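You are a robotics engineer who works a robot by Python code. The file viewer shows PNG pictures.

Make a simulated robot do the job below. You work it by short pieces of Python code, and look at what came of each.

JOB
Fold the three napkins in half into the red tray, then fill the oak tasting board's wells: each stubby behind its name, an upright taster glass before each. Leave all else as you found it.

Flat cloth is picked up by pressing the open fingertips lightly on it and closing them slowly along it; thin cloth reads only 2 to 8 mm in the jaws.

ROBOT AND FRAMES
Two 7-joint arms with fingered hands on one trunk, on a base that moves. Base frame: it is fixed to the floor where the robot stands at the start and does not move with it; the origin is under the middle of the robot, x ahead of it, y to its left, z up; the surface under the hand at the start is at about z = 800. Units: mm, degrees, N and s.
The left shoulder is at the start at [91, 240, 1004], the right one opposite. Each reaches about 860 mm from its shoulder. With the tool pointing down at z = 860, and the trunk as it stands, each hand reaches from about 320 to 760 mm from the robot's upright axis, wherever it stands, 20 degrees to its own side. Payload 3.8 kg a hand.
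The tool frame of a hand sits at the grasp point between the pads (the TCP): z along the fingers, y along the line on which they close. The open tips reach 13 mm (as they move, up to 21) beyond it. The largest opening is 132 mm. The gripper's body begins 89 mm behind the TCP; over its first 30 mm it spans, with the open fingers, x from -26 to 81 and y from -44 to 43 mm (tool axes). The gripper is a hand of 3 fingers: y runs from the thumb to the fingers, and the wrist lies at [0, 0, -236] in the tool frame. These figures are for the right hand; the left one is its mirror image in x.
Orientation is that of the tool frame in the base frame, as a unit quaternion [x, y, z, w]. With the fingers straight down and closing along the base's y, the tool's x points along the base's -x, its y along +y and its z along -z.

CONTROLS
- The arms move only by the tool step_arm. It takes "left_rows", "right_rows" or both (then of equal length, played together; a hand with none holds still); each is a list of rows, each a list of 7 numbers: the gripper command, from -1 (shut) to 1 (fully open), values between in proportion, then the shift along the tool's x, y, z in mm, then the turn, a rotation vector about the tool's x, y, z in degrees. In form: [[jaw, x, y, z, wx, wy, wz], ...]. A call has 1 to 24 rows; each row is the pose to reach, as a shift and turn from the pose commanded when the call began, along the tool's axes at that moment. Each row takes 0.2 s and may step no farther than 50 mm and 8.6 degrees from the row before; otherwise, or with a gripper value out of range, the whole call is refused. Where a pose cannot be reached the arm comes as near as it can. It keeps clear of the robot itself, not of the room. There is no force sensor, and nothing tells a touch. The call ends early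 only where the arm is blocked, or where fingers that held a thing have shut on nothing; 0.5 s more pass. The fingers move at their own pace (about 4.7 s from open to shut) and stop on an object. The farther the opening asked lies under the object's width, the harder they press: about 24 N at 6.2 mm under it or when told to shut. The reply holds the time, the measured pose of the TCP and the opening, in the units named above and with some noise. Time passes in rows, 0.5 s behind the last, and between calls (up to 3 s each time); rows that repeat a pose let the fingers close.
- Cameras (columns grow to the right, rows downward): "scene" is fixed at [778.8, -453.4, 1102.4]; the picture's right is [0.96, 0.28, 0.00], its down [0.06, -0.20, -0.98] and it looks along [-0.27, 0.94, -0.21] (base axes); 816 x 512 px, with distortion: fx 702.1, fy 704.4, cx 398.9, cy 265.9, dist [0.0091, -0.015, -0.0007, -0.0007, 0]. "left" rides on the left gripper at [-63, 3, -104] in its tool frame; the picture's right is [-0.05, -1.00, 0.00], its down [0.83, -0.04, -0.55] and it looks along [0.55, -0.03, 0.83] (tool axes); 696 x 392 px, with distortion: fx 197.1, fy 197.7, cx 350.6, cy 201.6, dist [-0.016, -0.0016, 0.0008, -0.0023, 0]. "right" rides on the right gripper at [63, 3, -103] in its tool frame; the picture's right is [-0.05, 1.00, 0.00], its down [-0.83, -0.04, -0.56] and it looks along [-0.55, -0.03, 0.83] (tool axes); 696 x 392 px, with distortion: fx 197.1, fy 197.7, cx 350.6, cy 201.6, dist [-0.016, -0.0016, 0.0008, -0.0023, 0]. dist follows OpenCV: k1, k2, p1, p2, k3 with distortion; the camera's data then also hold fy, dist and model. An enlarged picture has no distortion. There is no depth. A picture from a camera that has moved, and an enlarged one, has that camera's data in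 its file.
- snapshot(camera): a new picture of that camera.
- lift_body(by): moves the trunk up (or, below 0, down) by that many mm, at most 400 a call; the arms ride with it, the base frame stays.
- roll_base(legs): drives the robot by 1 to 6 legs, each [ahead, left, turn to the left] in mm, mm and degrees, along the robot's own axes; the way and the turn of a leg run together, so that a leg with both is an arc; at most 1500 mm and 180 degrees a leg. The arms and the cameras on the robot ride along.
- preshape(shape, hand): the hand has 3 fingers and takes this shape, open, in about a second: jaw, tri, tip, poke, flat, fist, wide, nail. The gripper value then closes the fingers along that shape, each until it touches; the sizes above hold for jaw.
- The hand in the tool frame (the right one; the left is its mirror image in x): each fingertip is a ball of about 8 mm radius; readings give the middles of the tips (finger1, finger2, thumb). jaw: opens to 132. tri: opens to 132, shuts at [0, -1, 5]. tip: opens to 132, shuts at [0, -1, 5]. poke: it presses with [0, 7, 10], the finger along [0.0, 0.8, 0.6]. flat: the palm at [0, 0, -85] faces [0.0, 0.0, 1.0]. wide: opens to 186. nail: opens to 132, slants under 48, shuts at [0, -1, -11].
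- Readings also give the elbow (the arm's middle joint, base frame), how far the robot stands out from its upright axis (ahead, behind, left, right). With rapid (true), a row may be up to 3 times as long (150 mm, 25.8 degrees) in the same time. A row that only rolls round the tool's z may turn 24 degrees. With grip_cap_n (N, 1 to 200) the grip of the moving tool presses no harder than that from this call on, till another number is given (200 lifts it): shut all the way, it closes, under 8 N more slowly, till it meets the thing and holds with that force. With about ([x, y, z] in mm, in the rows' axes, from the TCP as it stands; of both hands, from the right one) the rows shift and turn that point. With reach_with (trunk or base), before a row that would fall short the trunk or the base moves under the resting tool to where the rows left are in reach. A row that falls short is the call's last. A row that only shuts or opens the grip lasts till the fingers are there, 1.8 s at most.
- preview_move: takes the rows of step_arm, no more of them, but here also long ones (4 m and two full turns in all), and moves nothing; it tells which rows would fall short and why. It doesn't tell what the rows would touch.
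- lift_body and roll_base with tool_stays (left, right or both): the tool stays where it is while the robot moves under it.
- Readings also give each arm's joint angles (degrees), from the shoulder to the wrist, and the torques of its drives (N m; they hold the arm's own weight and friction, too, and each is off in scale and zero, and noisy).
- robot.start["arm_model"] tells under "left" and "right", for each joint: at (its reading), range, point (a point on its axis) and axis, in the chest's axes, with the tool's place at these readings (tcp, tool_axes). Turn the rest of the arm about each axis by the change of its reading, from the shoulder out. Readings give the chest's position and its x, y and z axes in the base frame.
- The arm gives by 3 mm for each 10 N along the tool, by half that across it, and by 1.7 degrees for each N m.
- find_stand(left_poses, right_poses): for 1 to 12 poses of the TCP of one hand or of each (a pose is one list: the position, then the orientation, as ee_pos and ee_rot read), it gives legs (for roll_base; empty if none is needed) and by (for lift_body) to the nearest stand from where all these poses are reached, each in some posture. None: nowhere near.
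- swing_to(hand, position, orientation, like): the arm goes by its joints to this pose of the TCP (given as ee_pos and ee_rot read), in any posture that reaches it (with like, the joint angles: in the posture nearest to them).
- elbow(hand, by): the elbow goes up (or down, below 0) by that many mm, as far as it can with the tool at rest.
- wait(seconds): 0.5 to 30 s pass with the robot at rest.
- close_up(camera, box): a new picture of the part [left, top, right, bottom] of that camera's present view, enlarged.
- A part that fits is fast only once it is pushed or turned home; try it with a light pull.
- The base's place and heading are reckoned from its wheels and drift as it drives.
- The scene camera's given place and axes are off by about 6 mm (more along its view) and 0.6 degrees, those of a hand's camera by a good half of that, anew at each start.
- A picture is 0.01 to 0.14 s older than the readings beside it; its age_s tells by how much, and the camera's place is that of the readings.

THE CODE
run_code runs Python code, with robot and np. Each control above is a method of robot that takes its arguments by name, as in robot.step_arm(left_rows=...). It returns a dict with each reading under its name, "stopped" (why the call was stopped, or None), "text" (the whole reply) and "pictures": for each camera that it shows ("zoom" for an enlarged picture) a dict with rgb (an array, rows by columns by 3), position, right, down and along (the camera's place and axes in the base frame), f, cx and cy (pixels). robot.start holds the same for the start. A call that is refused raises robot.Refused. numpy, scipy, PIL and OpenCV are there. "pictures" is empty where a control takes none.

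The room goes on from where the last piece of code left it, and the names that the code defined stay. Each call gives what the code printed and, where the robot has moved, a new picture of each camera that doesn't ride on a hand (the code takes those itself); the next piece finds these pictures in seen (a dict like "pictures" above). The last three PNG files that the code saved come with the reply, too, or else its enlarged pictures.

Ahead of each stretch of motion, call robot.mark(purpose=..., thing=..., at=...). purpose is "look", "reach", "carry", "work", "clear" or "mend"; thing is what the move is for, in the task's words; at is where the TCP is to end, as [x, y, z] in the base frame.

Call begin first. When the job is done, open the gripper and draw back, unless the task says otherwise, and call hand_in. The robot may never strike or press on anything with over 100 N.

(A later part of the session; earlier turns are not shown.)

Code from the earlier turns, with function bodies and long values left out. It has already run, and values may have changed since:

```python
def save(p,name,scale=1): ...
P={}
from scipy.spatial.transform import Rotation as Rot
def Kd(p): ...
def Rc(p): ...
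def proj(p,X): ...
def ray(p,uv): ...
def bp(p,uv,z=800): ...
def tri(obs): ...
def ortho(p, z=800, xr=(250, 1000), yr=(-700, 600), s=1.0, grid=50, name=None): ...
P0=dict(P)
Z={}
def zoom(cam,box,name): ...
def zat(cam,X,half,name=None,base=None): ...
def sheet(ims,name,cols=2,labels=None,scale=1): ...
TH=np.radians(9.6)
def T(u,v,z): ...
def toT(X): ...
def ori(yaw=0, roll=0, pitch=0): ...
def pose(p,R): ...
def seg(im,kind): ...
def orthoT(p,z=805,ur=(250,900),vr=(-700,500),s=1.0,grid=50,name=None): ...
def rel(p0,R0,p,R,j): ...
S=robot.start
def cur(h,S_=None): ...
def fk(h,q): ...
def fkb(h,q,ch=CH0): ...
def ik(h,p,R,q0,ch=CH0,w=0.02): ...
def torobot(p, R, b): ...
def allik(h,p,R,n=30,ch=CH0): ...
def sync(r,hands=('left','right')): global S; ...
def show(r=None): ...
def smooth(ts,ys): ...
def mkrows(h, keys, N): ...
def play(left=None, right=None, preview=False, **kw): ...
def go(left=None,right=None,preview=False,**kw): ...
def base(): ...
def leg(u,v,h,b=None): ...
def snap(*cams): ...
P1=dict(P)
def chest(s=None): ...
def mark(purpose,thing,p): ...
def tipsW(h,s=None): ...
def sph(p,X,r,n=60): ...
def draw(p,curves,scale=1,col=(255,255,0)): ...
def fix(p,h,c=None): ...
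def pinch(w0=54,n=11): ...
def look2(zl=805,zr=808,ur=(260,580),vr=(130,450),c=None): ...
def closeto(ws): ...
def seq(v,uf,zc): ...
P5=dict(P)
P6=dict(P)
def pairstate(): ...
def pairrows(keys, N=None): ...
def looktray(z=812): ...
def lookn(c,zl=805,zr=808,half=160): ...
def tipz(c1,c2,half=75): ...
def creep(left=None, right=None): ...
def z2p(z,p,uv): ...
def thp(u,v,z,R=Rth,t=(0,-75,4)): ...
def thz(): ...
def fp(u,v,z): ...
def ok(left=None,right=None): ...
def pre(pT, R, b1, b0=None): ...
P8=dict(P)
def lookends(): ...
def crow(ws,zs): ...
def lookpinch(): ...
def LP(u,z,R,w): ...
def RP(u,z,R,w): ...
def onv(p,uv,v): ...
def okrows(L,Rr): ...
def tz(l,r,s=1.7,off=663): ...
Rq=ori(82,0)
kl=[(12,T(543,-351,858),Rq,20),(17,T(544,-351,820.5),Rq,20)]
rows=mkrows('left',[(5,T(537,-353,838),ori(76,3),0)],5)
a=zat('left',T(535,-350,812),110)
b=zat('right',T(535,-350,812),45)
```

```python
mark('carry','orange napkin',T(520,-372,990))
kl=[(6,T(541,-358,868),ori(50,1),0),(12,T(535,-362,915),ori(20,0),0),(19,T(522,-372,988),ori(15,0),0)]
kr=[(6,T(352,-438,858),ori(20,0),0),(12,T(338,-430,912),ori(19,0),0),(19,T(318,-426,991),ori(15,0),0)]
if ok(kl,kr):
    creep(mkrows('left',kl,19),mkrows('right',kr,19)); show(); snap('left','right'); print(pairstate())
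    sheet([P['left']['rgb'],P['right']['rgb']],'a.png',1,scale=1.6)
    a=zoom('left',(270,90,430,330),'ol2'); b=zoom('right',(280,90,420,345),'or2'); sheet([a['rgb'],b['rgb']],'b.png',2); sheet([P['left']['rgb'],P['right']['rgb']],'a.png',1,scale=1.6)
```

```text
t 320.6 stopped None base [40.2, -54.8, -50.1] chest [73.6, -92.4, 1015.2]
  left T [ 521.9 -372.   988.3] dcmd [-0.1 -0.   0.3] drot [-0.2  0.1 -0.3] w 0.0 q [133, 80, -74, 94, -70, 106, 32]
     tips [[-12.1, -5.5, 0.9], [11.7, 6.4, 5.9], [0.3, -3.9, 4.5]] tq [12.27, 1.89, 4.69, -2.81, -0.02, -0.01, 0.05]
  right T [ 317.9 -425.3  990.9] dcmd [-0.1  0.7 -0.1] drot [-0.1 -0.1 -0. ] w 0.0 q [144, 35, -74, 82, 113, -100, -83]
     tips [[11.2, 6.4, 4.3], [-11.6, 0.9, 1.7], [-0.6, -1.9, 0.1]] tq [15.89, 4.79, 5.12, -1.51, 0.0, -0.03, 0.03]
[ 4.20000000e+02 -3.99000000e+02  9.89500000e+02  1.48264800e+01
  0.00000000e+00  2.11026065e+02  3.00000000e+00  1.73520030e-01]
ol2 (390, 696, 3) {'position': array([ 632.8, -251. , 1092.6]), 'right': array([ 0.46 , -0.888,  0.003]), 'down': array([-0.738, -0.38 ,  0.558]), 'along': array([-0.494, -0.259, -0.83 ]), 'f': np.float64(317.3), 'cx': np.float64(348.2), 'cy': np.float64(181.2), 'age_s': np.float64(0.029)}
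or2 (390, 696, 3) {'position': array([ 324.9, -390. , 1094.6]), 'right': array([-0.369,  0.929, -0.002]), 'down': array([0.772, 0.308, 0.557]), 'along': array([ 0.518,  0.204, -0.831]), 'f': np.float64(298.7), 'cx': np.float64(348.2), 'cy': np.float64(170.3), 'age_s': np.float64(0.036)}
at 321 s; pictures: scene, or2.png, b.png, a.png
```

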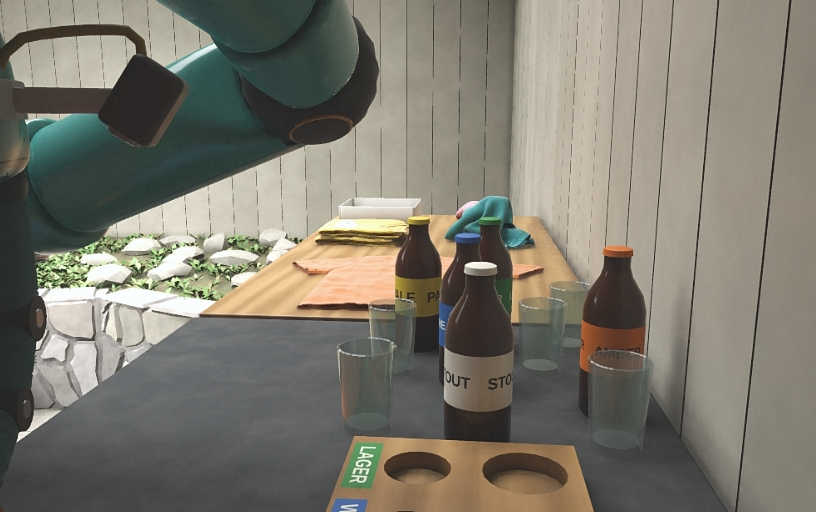

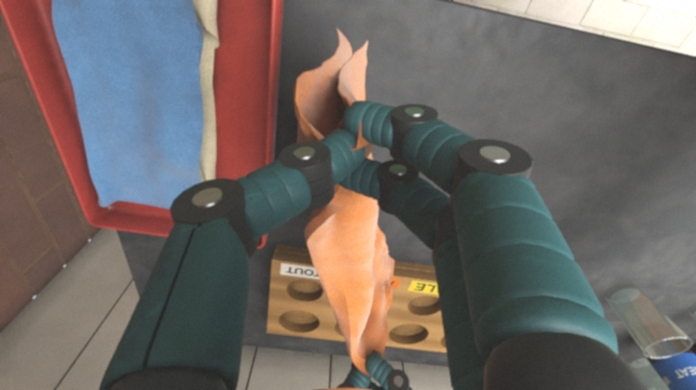

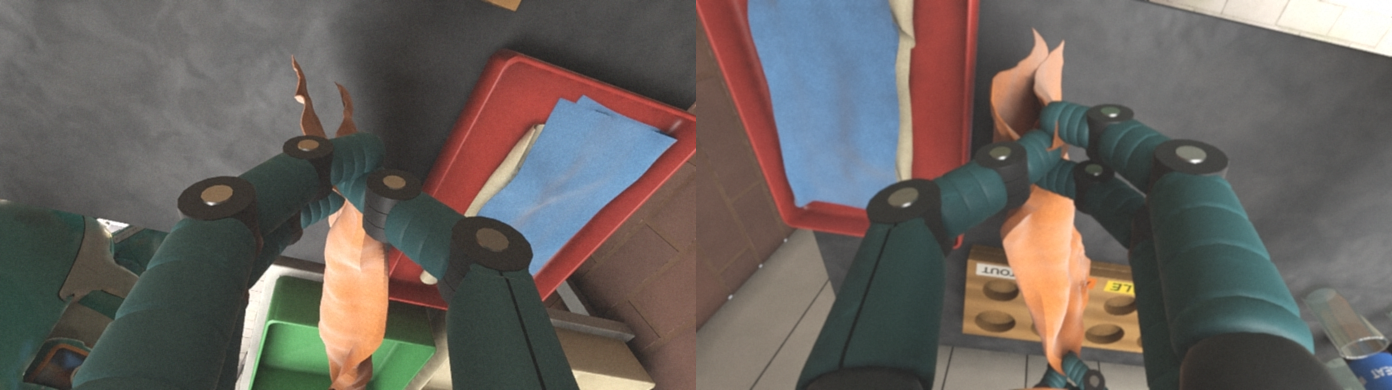

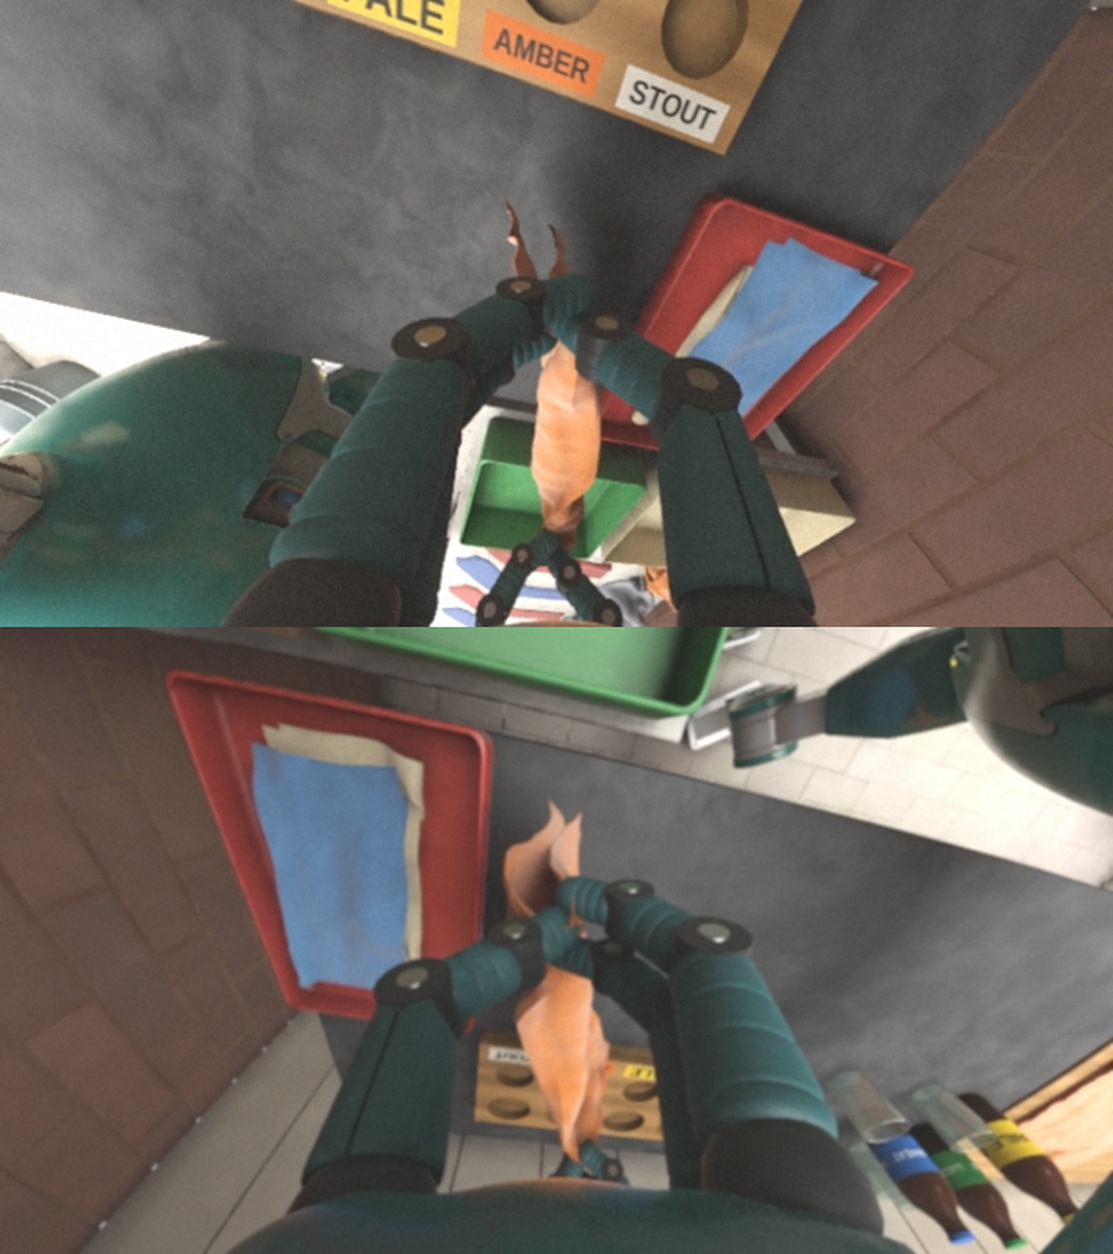

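```python
for ro in (-35,-40,-45):
    L,Rr=pairrows([(9,(416,-545,997,3,-24,211,3.5,0),0),(17,(416,-660,968,0,ro,211,3.5,0),0),(20,(416,-658,946,0,ro,211,3.5,0),0)])
    print(ro,okrows(L,Rr))
```

```text
-35 True
-40 True
-45 True
at 321 s; pictures: scene
```

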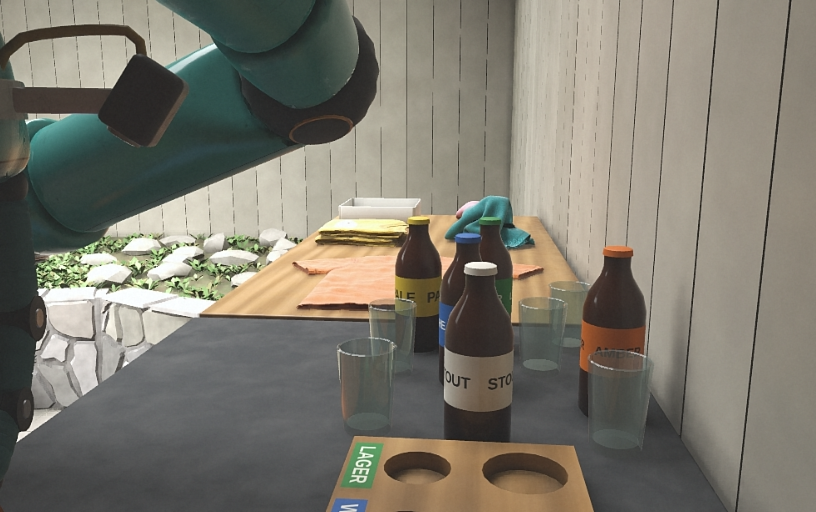

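```python
mark('carry','orange napkin',T(521,-540,833))
L,Rr=pairrows([(9,(416,-545,997,3,-22,211,3.5,0),0),(18,(416,-655,968,0,-35,211,3.5,0),0)])
creep(L,Rr); show(); looktray(825)
```

```text
t 324.8 stopped None base [40.2, -54.8, -50.1] chest [73.7, -92.3, 1014.8]
  left T [ 521.2 -655.5  966.6] dcmd [-0.3 -0.5  0.4] drot [-0.1  0.   0. ] w 0.0 q [126, 53, -70, 60, -89, 69, 7]
     tips [[-12.1, -5.5, 0.9], [11.7, 6.4, 5.9], [0.3, -3.9, 4.5]] tq [18.11, 5.04, 4.34, -0.79, -0.16, -0.42, -0.02]
  right T [ 310.6 -654.7  970. ] dcmd [0.1 0.3 0.2] drot [-0.  -0.2  0.2] w 0.0 q [144, 40, -91, 78, 81, -92, -84]
     tips [[11.2, 6.4, 4.3], [-11.6, 0.9, 1.7], [-0.6, -1.9, 0.1]] tq [17.63, 4.35, 4.95, -1.34, -0.59, -0.05, 0.07]
at 325 s; pictures: scene, a.png, b.png
```

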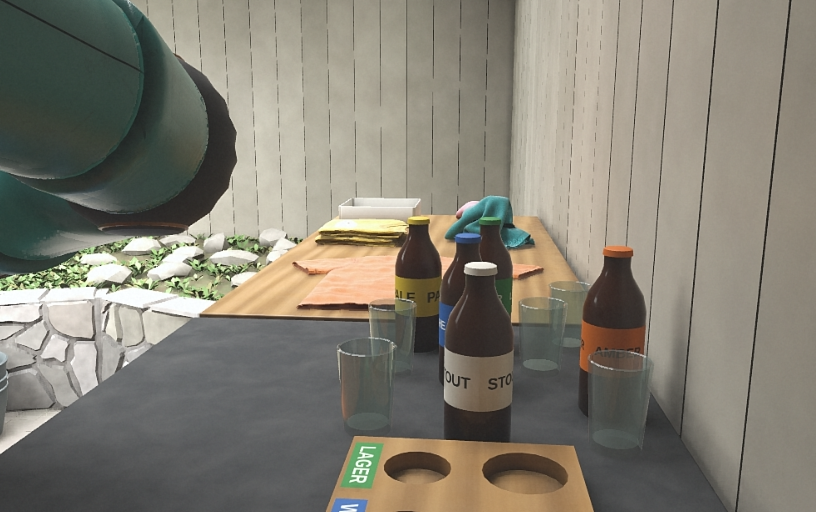

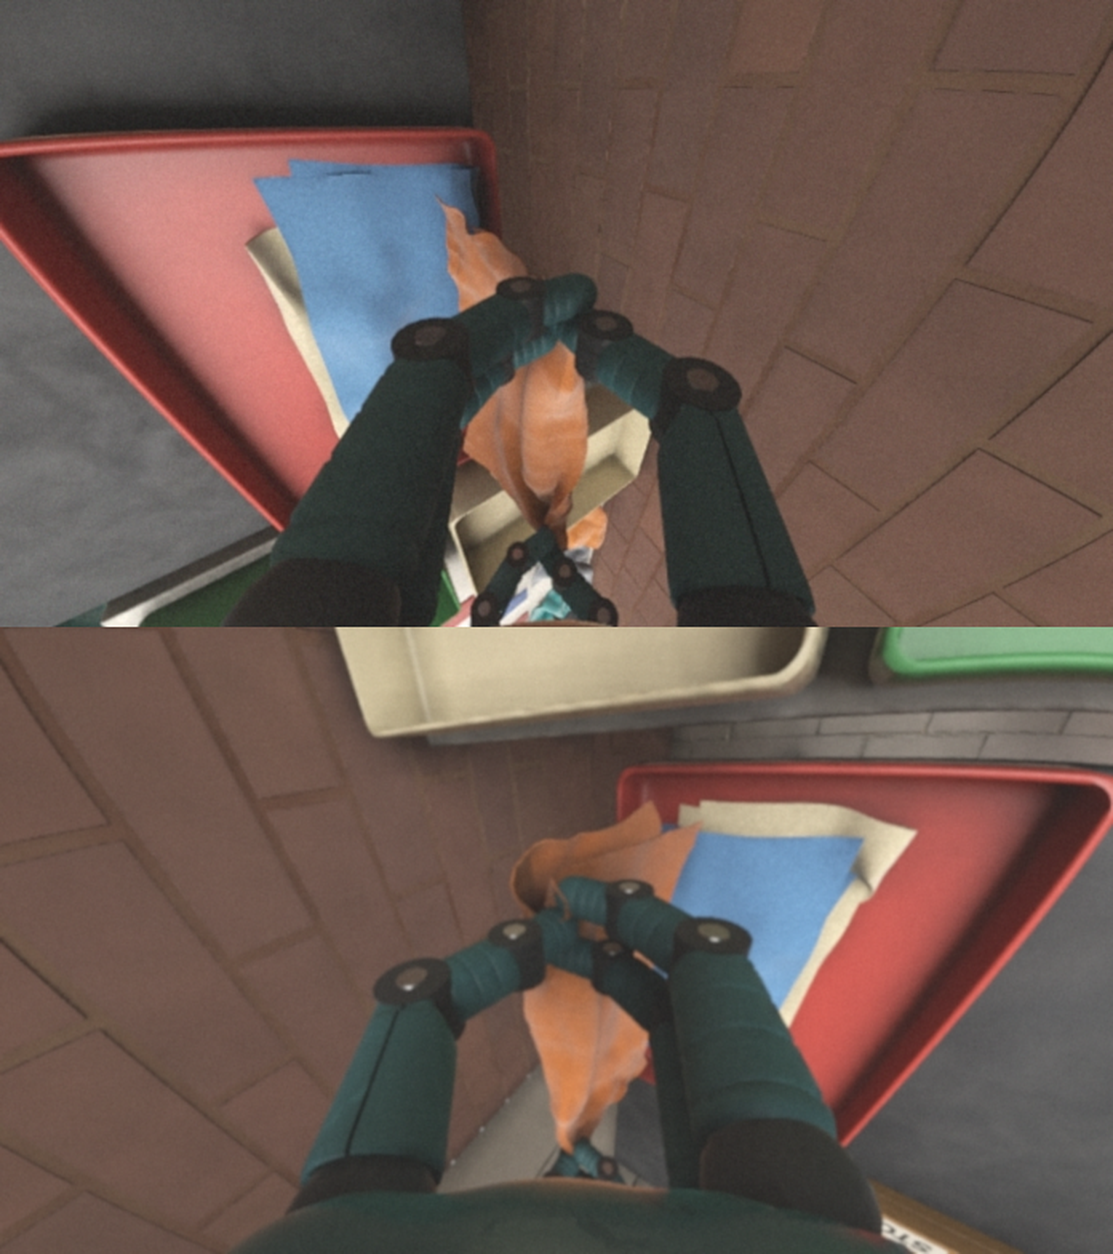

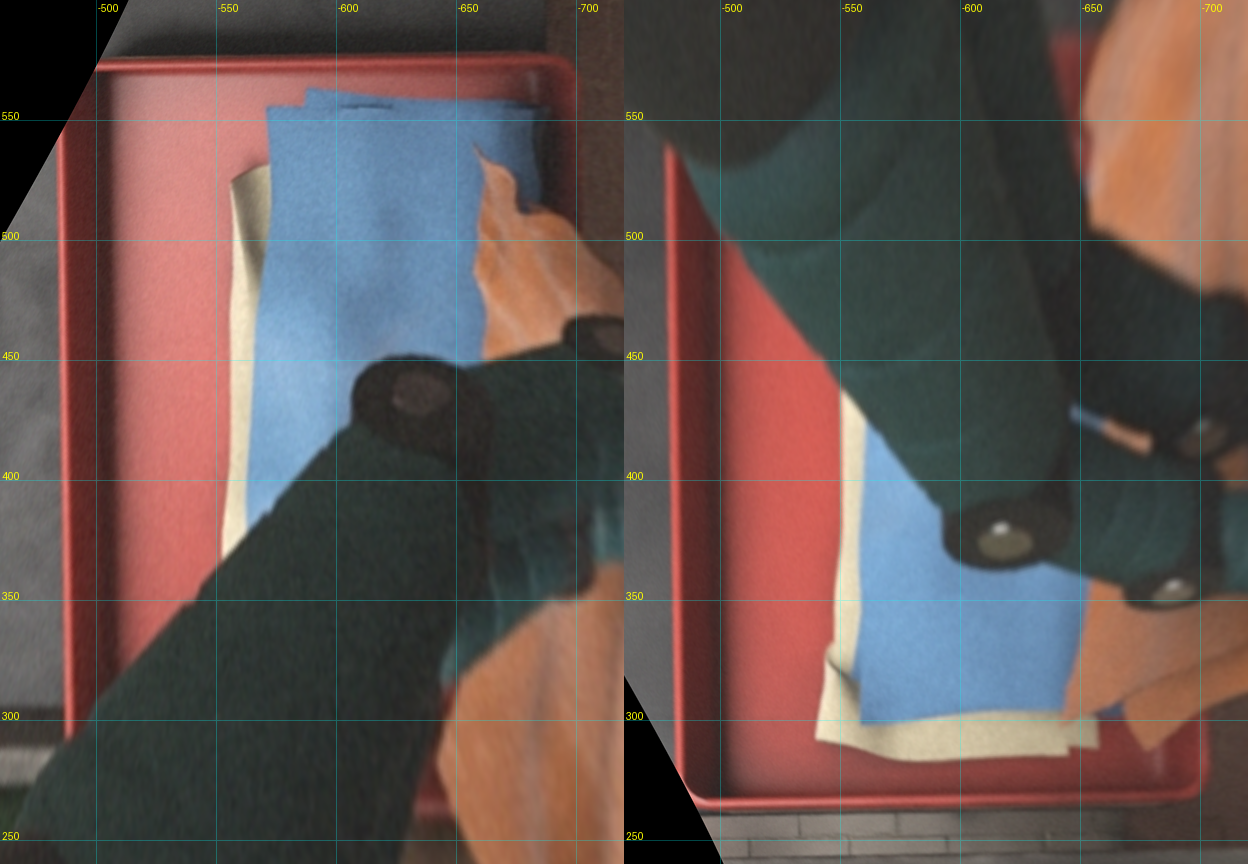

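```python
L,Rr=pairrows([(3,(416,-667,955,0,-37,211,8,0),0),(6,(416,-665,941,0,-37,211,14,0),0),(10,(416,-635,929,0,-33,211,12,0),0),(15,(416,-600,896,1,-27,211,8,0),0),(20,(416,-568,860,3,-18,211,5,0),0),(24,(416,-546,835,4,-12,211,3.5,0),0)])
if okrows(L,Rr):
    creep(L,Rr); show(); looktray(820)
```

```text
t 330.5 stopped None base [40.2, -54.8, -50.1] chest [73.7, -92.3, 1015.1]
  left T [ 520.7 -539.1  833. ] dcmd [-0.6 -0.4 -0.3] drot [-0.1  0.  -0.1] w 0.0 q [119, 60, -78, 77, -86, 79, 18]
     tips [[-12.1, -5.5, 0.9], [11.7, 6.4, 5.9], [0.3, -3.9, 4.5]] tq [16.18, 4.89, 4.66, -1.14, -0.11, -0.03, 0.03]
  right T [ 311.3 -553.4  836.9] dcmd [ 0.5 -0.   0.1] drot [-0.2 -0.1  0.2] w 0.0 q [131, 40, -86, 86, 91, -86, -79]
     tips [[11.2, 6.4, 4.3], [-11.6, 0.9, 1.7], [-0.6, -1.9, 0.1]] tq [17.11, 4.68, 5.5, -0.5, -0.22, 0.0, 0.08]
at 331 s; pictures: scene, a.png, b.png
```

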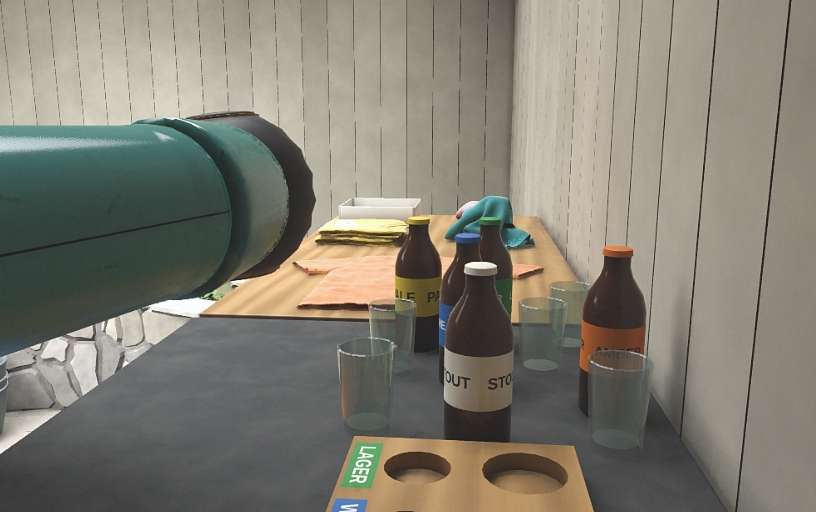

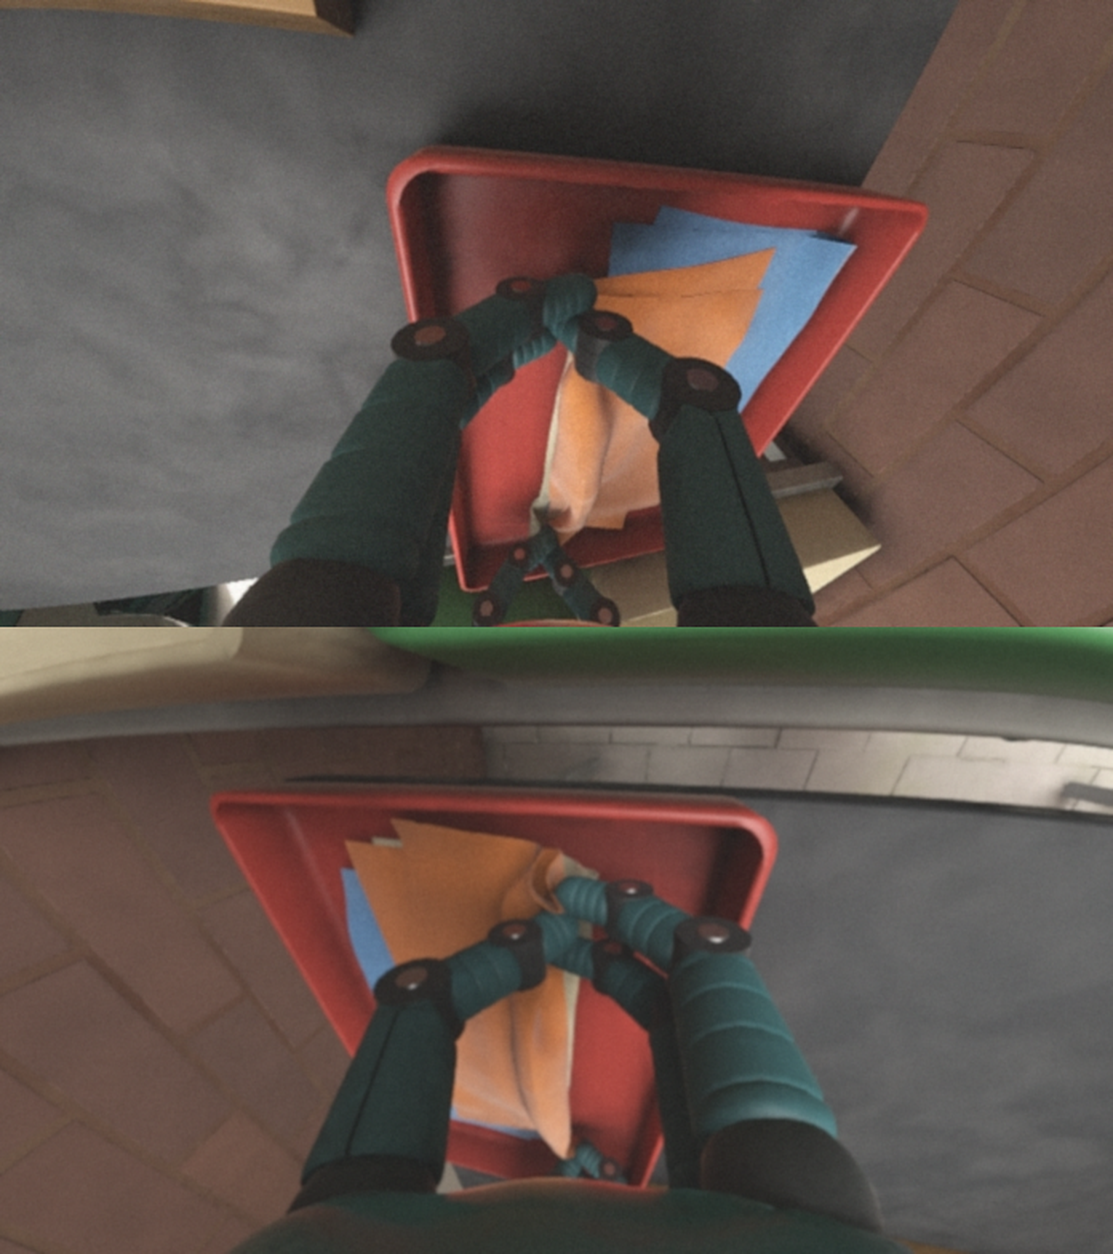

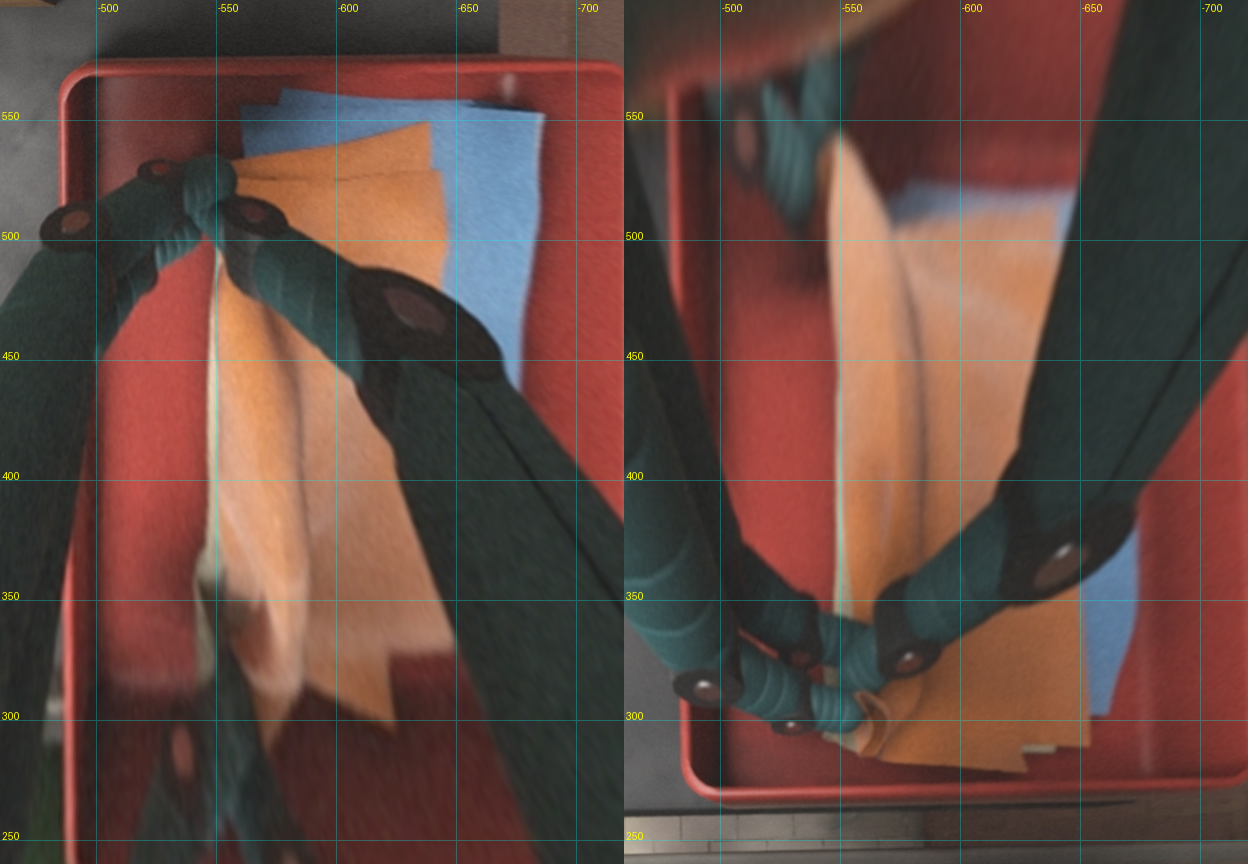

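```python
mark('clear','orange napkin',T(510,-525,935))
L,Rr=pairrows([(2,(416,-542,832,4,-12,211,3.5,0),0),(6,(416,-540,834,4,-11,211,3.5,0),22),(10,(416,-532,853,4,-6,211,3.5,0),26),(17,(416,-530,935,4,0,195,3.5,0),50)])
creep(L,Rr); show(); looktray(820)
```

```text
t 334.5 stopped None base [40.2, -54.8, -50.1] chest [73.7, -92.9, 1014.0]
  left T [ 512.5 -523.2  933.3] dcmd [-0.7 -0.   0. ] drot [-0.2  0.1 -0. ] w 49.8 q [130, 53, -77, 60, -80, 101, 11]
     tips [[-12.5, 33.5, 5.0], [12.3, 33.1, 4.8], [0.3, -34.3, 4.4]] tq [16.91, 4.75, 3.87, -0.9, -0.07, 0.03, -0.02]
  right T [ 318.7 -536.8  937.2] dcmd [0.  0.  0.5] drot [-0.3 -0.   0.3] w 48.5 q [137, 38, -79, 72, 106, -98, -89]
     tips [[12.6, 31.5, 5.8], [-11.9, 33.1, 5.1], [0.6, -32.3, 4.8]] tq [17.85, 5.4, 5.35, -0.63, 0.05, -0.09, 0.03]
at 334 s; pictures: scene, a.png, b.png
```

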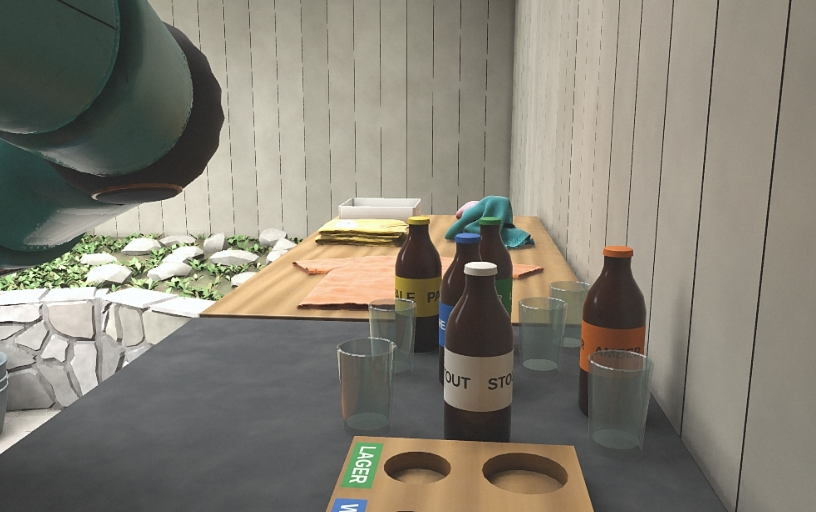

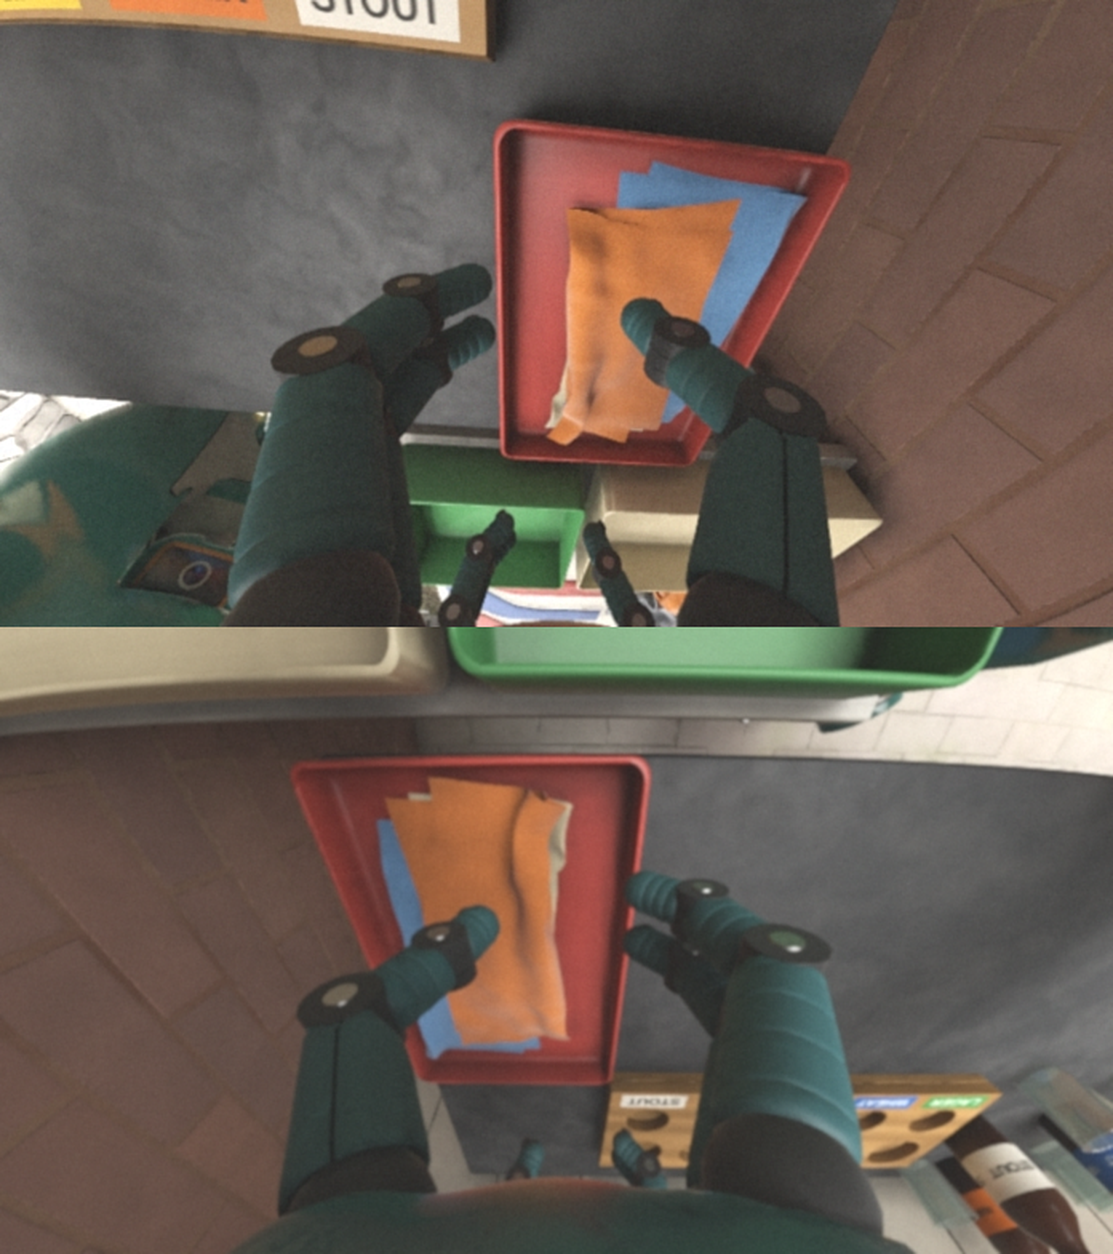

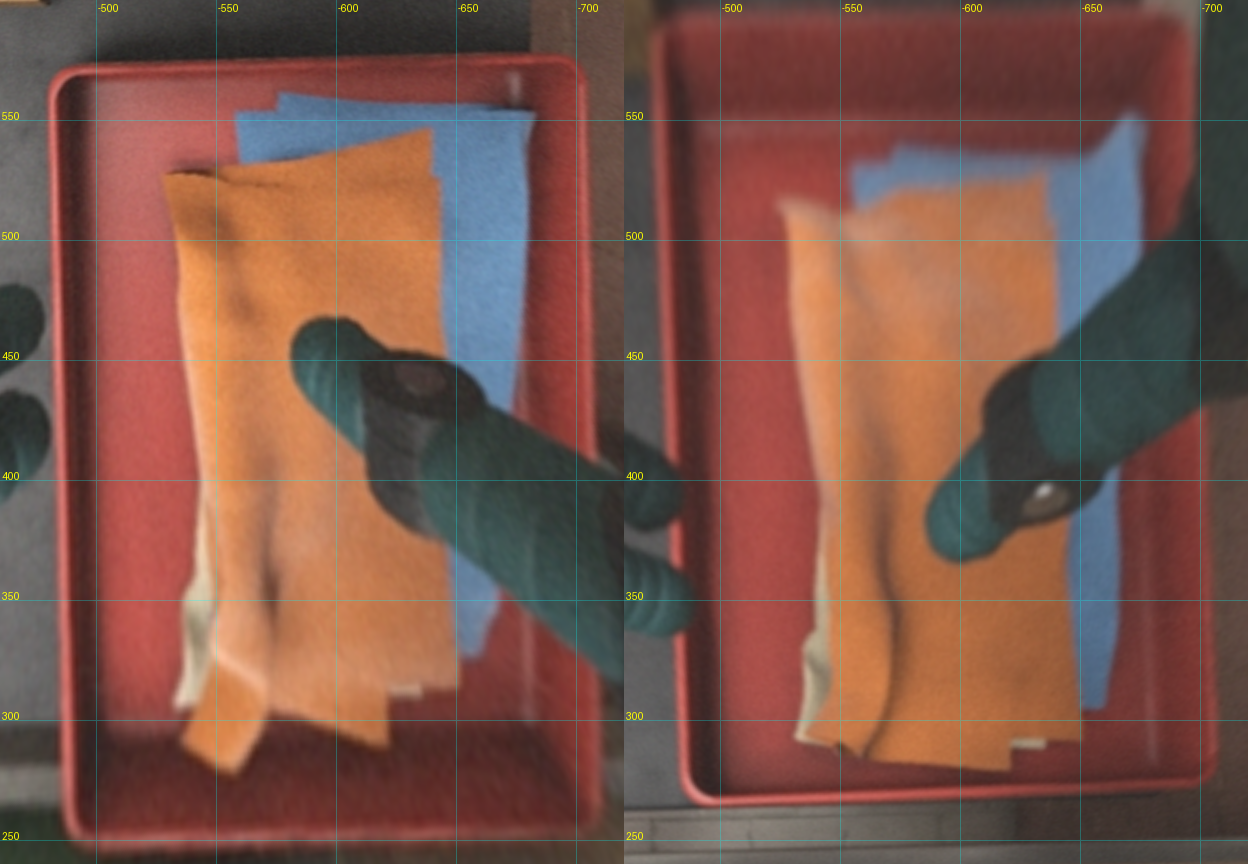

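```python
b=zat('right',T(305,-585,818),85); a=zat('left',T(315,-585,818),50); sheet([b['rgb'],a['rgb']],'a.png',1,scale=1.7)
P9=dict(P)
Z['L9a']=zoom('left',(0,0,340,120),'L9a'); Z['R9a']=zoom('right',(360,255,696,392),'R9a')
sheet([b['rgb'],a['rgb']],'a.png',1,scale=1.7)
```

```text
L9a (390, 696, 3) {'position': array([ 653.8, -412.4, 1037.8]), 'right': array([ 0.286, -0.958,  0.003]), 'down': array([-0.795, -0.236,  0.559]), 'along': array([-0.535, -0.162, -0.829]), 'f': np.float64(352.5), 'cx': np.float64(714.4), 'cy': np.float64(434.1), 'age_s': np.float64(0.018)}
R9a (390, 696, 3) {'position': array([ 340.8, -487.6, 1040.9]), 'right': array([-0.189,  0.982, -0.007]), 'down': array([0.816, 0.161, 0.556]), 'along': array([ 0.547,  0.099, -0.831]), 'f': np.float64(345.4), 'cx': np.float64(-16.7), 'cy': np.float64(-36.0), 'age_s': np.float64(0.025)}
at 334 s; pictures: L9a.png, R9a.png, a.png
```

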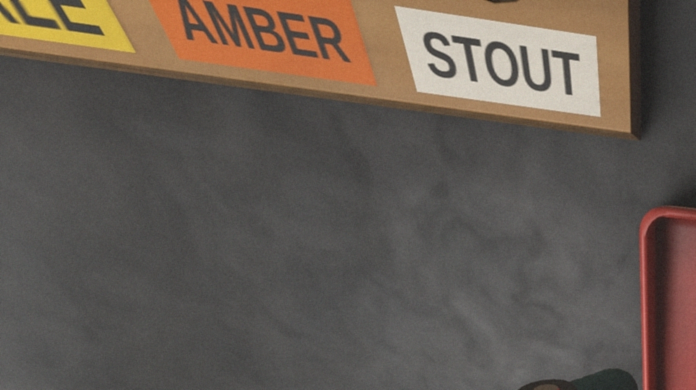

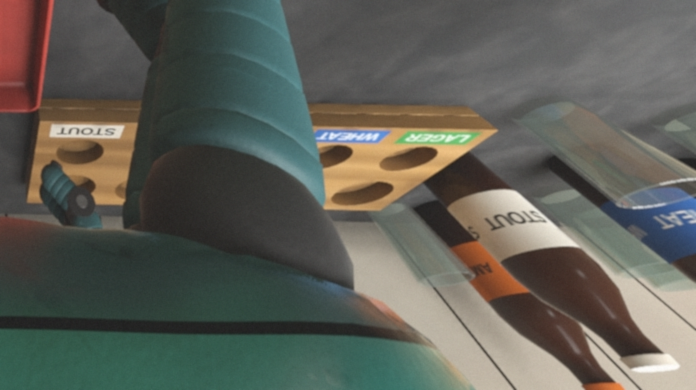

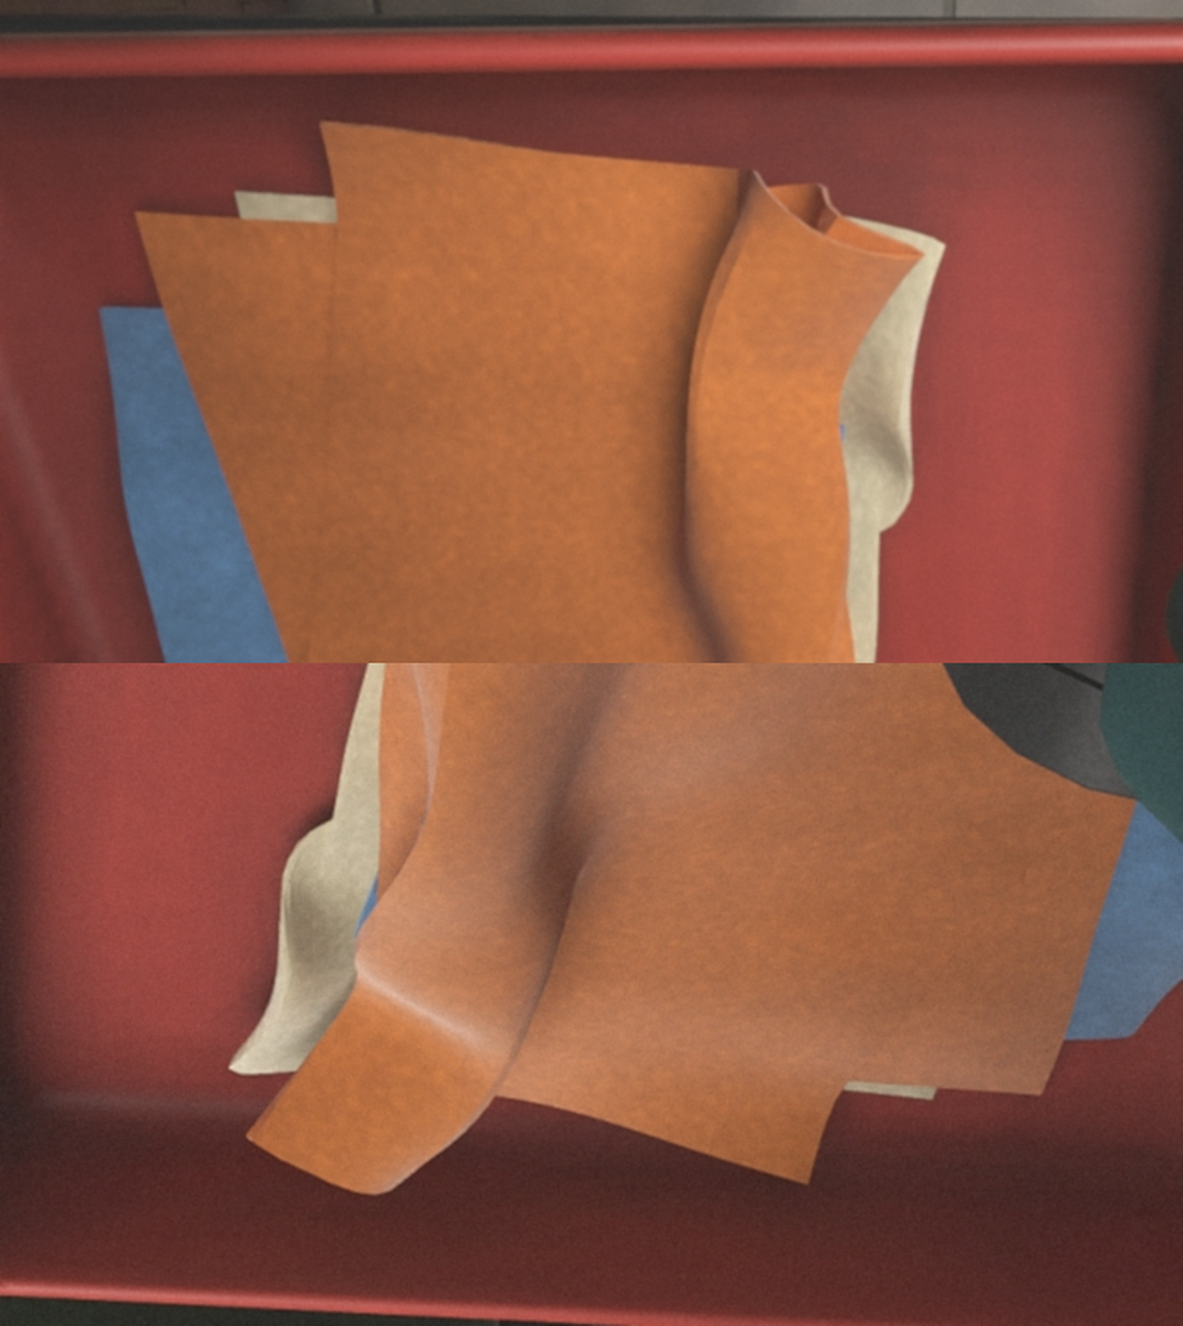

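```python
snap('scene'); s1=zoom('scene',(330,200,670,460),'sb1'); save(s1,'sb1.png',1.7)
s2=zoom('scene',(420,250,540,330),'sb2')
for k in ('P0','P1','P5','P6'):
    Q=globals()[k]; print(k,{h:(np.round(toT(Q[h]['position'])).tolist(),np.round(Rot.from_euler('z',-TH).apply(Q[h]['along']),2).tolist()) for h in Q if h!='scene'})
for k in Z: print(k,np.round(toT(Z[k]['position'])).tolist(),round(float(Z[k]['f'])),end='; ')
sheet([P0['left']['rgb'],P0['right']['rgb'],P1['left']['rgb'],P1['right']['rgb'],P5['left']['rgb'],P5['right']['rgb'],P6['left']['rgb'],P6['right']['rgb']],'a.png',2,labels=['P0L','P0R','P1L','P1R','P5L','P5R','P6L','P6R'])
```

```text
sb1 (510, 816, 3) {'position': array([ 778.8, -453.4, 1102.4]), 'right': array([0.96, 0.28, 0.  ]), 'down': array([ 0.059, -0.203, -0.978]), 'along': array([-0.273,  0.938, -0.211]), 'f': np.float64(1381.5), 'cx': np.float64(208.9), 'cy': np.float64(129.2), 'age_s': np.float64(0.024)}
sb2 (510, 816, 3) {'position': array([ 778.8, -453.4, 1102.4]), 'right': array([0.96, 0.28, 0.  ]), 'down': array([ 0.059, -0.203, -0.978]), 'along': array([-0.273,  0.938, -0.211]), 'f': np.float64(4486.4), 'cx': np.float64(-110.3), 'cy': np.float64(101.3), 'age_s': np.float64(0.024)}
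P0 {'left': ([513.0, 404.0, 1148.0], [-0.55, 0.06, -0.83]), 'right': ([366.0, -81.0, 1079.0], [0.54, -0.12, -0.83])}
P1 {'left': ([293.0, 583.0, 1148.0], [-0.52, -0.18, -0.83]), 'right': ([366.0, 82.0, 1080.0], [0.54, 0.12, -0.83])}
P5 {'left': ([407.0, 397.0, 1104.0], [0.03, -0.56, -0.83]), 'right': ([404.0, 109.0, 1108.0], [0.03, 0.55, -0.83])}
P6 {'left': ([519.0, -353.0, 1104.0], [-0.53, -0.17, -0.83]), 'right': ([242.0, -420.0, 1108.0], [0.54, 0.11, -0.83])}
z1 [692.0, -577.0, 1102.0] 1330; z2 [366.0, -81.0, 1079.0] 279; z3 [366.0, -81.0, 1079.0] 297; t1 [366.0, -81.0, 1079.0] 896; t2 [366.0, -81.0, 1079.0] 984; b [293.0, 583.0, 1148.0] 534; c [513.0, 404.0, 1148.0] 382; a [692.0, -577.0, 1102.0] 2203; d [513.0, 404.0, 1148.0] 750; e [513.0, 404.0, 1148.0] 588; f [513.0, 404.0, 1148.0] 474; rb1 [366.0, 82.0, 1080.0] 444; rboard1 [366.0, 82.0, 1080.0] 495; Traceback (most recent call last):
  File "code140", line 5, in <module>
    for k in Z: print(k,np.round(toT(Z[k]['position'])).tolist(),round(float(Z[k]['f'])),end='; ')
                                     ~~~~^^^^^^^^^^^^
IndexError: only integers, slices (`:`), ellipsis (`...`), numpy.newaxis (`None`) and integer or boolean arrays are valid indices
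at 334 s; pictures: sb1.png, sb2.png
```

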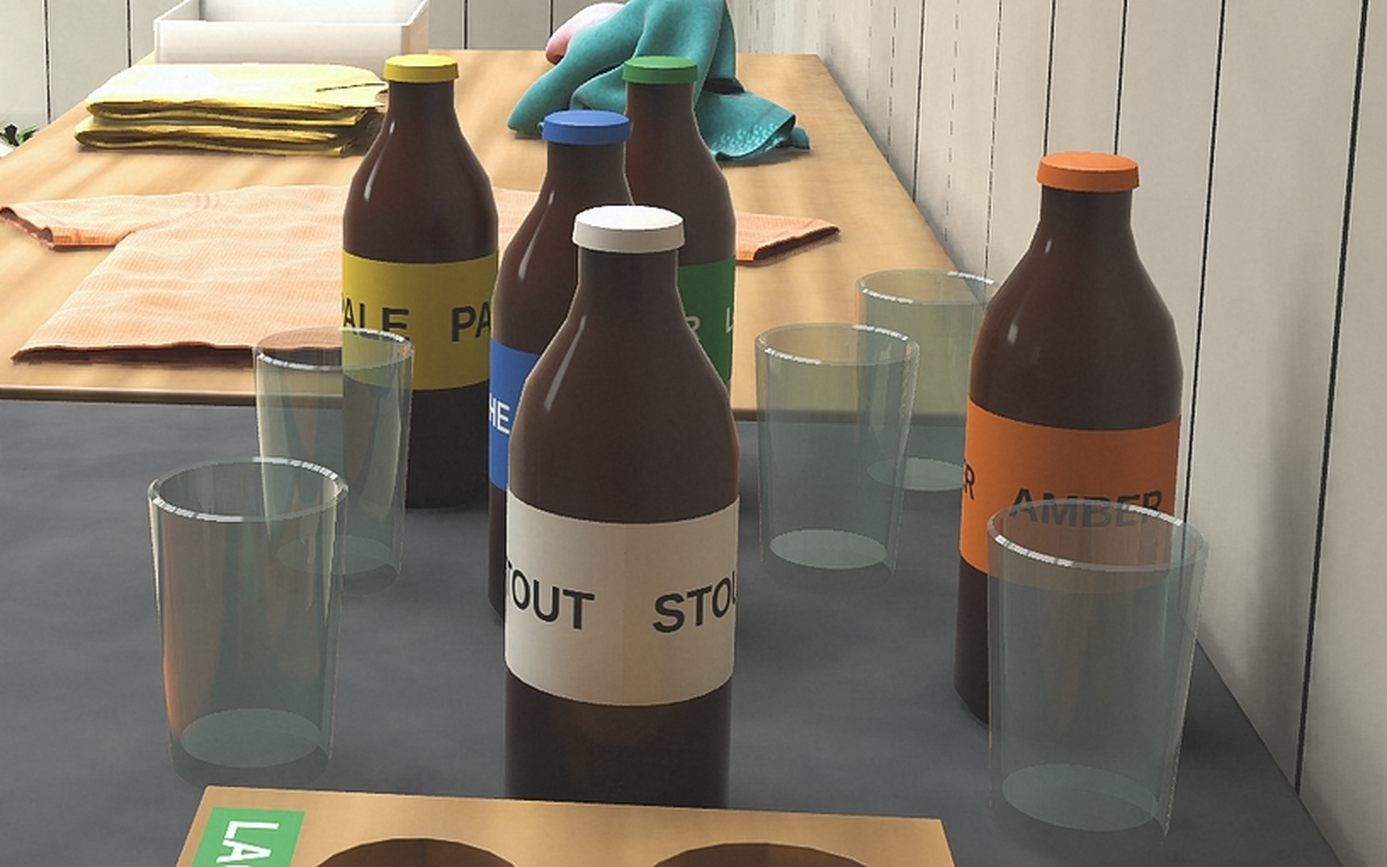

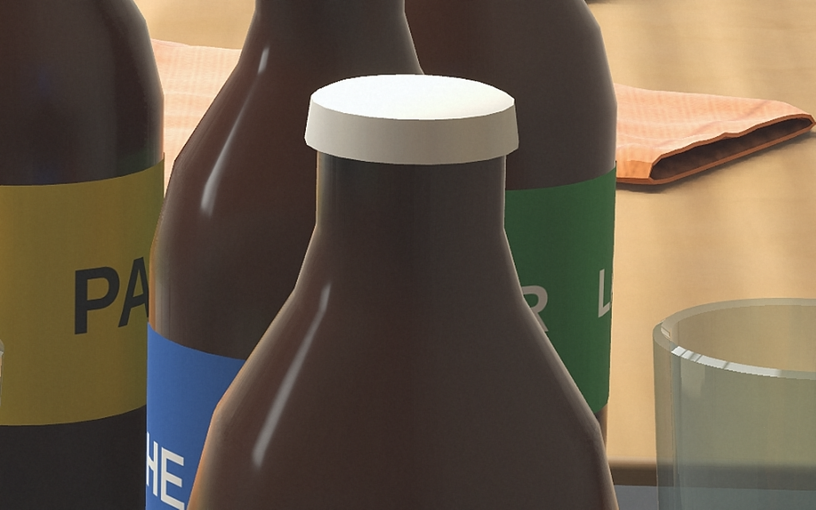

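```python
snap('scene','left','right')
save(P['scene'],'s.png',1.6)
sheet([P0['left']['rgb'],P1['left']['rgb'],P5['left']['rgb'],P5['right']['rgb'],P0['right']['rgb'],P1['right']['rgb']],'old.png',2,['P0L','P1L','P5L','P5R','P0R','P1R'],1.3)
sheet([P['left']['rgb'],P['right']['rgb'],P8['left']['rgb'],P8['right']['rgb'],P9['left']['rgb'],P9['right']['rgb']],'now.png',2,['L','R','P8L','P8R','P9L','P9R'],1.3)
print(S['text'])
```

```text
t: 334.5
left_ee_pos: [592.6, -430.4, 933.3]
left_ee_rot: [-0.118, 0.993, -0.002, -0.001]
left_width: 49.8
left_shape: jaw
left_fingertips: [[-12.5, 33.5, 5.0], [12.3, 33.1, 4.8], [0.3, -34.3, 4.4]]
left_joint angles: [130.4, 52.7, -77.3, 59.9, -79.6, 101.2, 10.9]
left_joint torques: [16.91, 4.75, 3.87, -0.9, -0.07, 0.03, -0.02]
left_elbow: [549.9, -139.9, 1106.0]
right_ee_pos: [403.8, -476.1, 937.2]
right_ee_rot: [-0.121, 0.993, -0.003, 0.0]
right_width: 48.5
right_shape: jaw
right_fingertips: [[12.6, 31.5, 5.8], [-11.9, 33.1, 5.1], [0.6, -32.3, 4.8]]
right_joint angles: [137.0, 38.0, -78.7, 71.7, 106.2, -97.5, -89.0]
right_joint torques: [17.85, 5.4, 5.35, -0.63, 0.05, -0.09, 0.03]
right_elbow: [112.1, -523.0, 1126.0]
left joints allow a turn about the tool's z of: [180.0, -160.0]
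right joints allow a turn about the tool's z of: [280.0, -80.0]
trunk travel left (down, up): [-314.0, 167.0]
robot x, y, heading: [40.2, -54.8, -50.1]
stands out: [710.0, 290.0, 400.0, 310.0]
chest position: [73.7, -92.9, 1014.0]
chest axes: [[0.5474, -0.6514, -0.5255], [0.7656, 0.6433, 0.0], [0.3381, -0.4023, 0.8508]]
at 334 s; pictures: s.png, old.png, now.png
```

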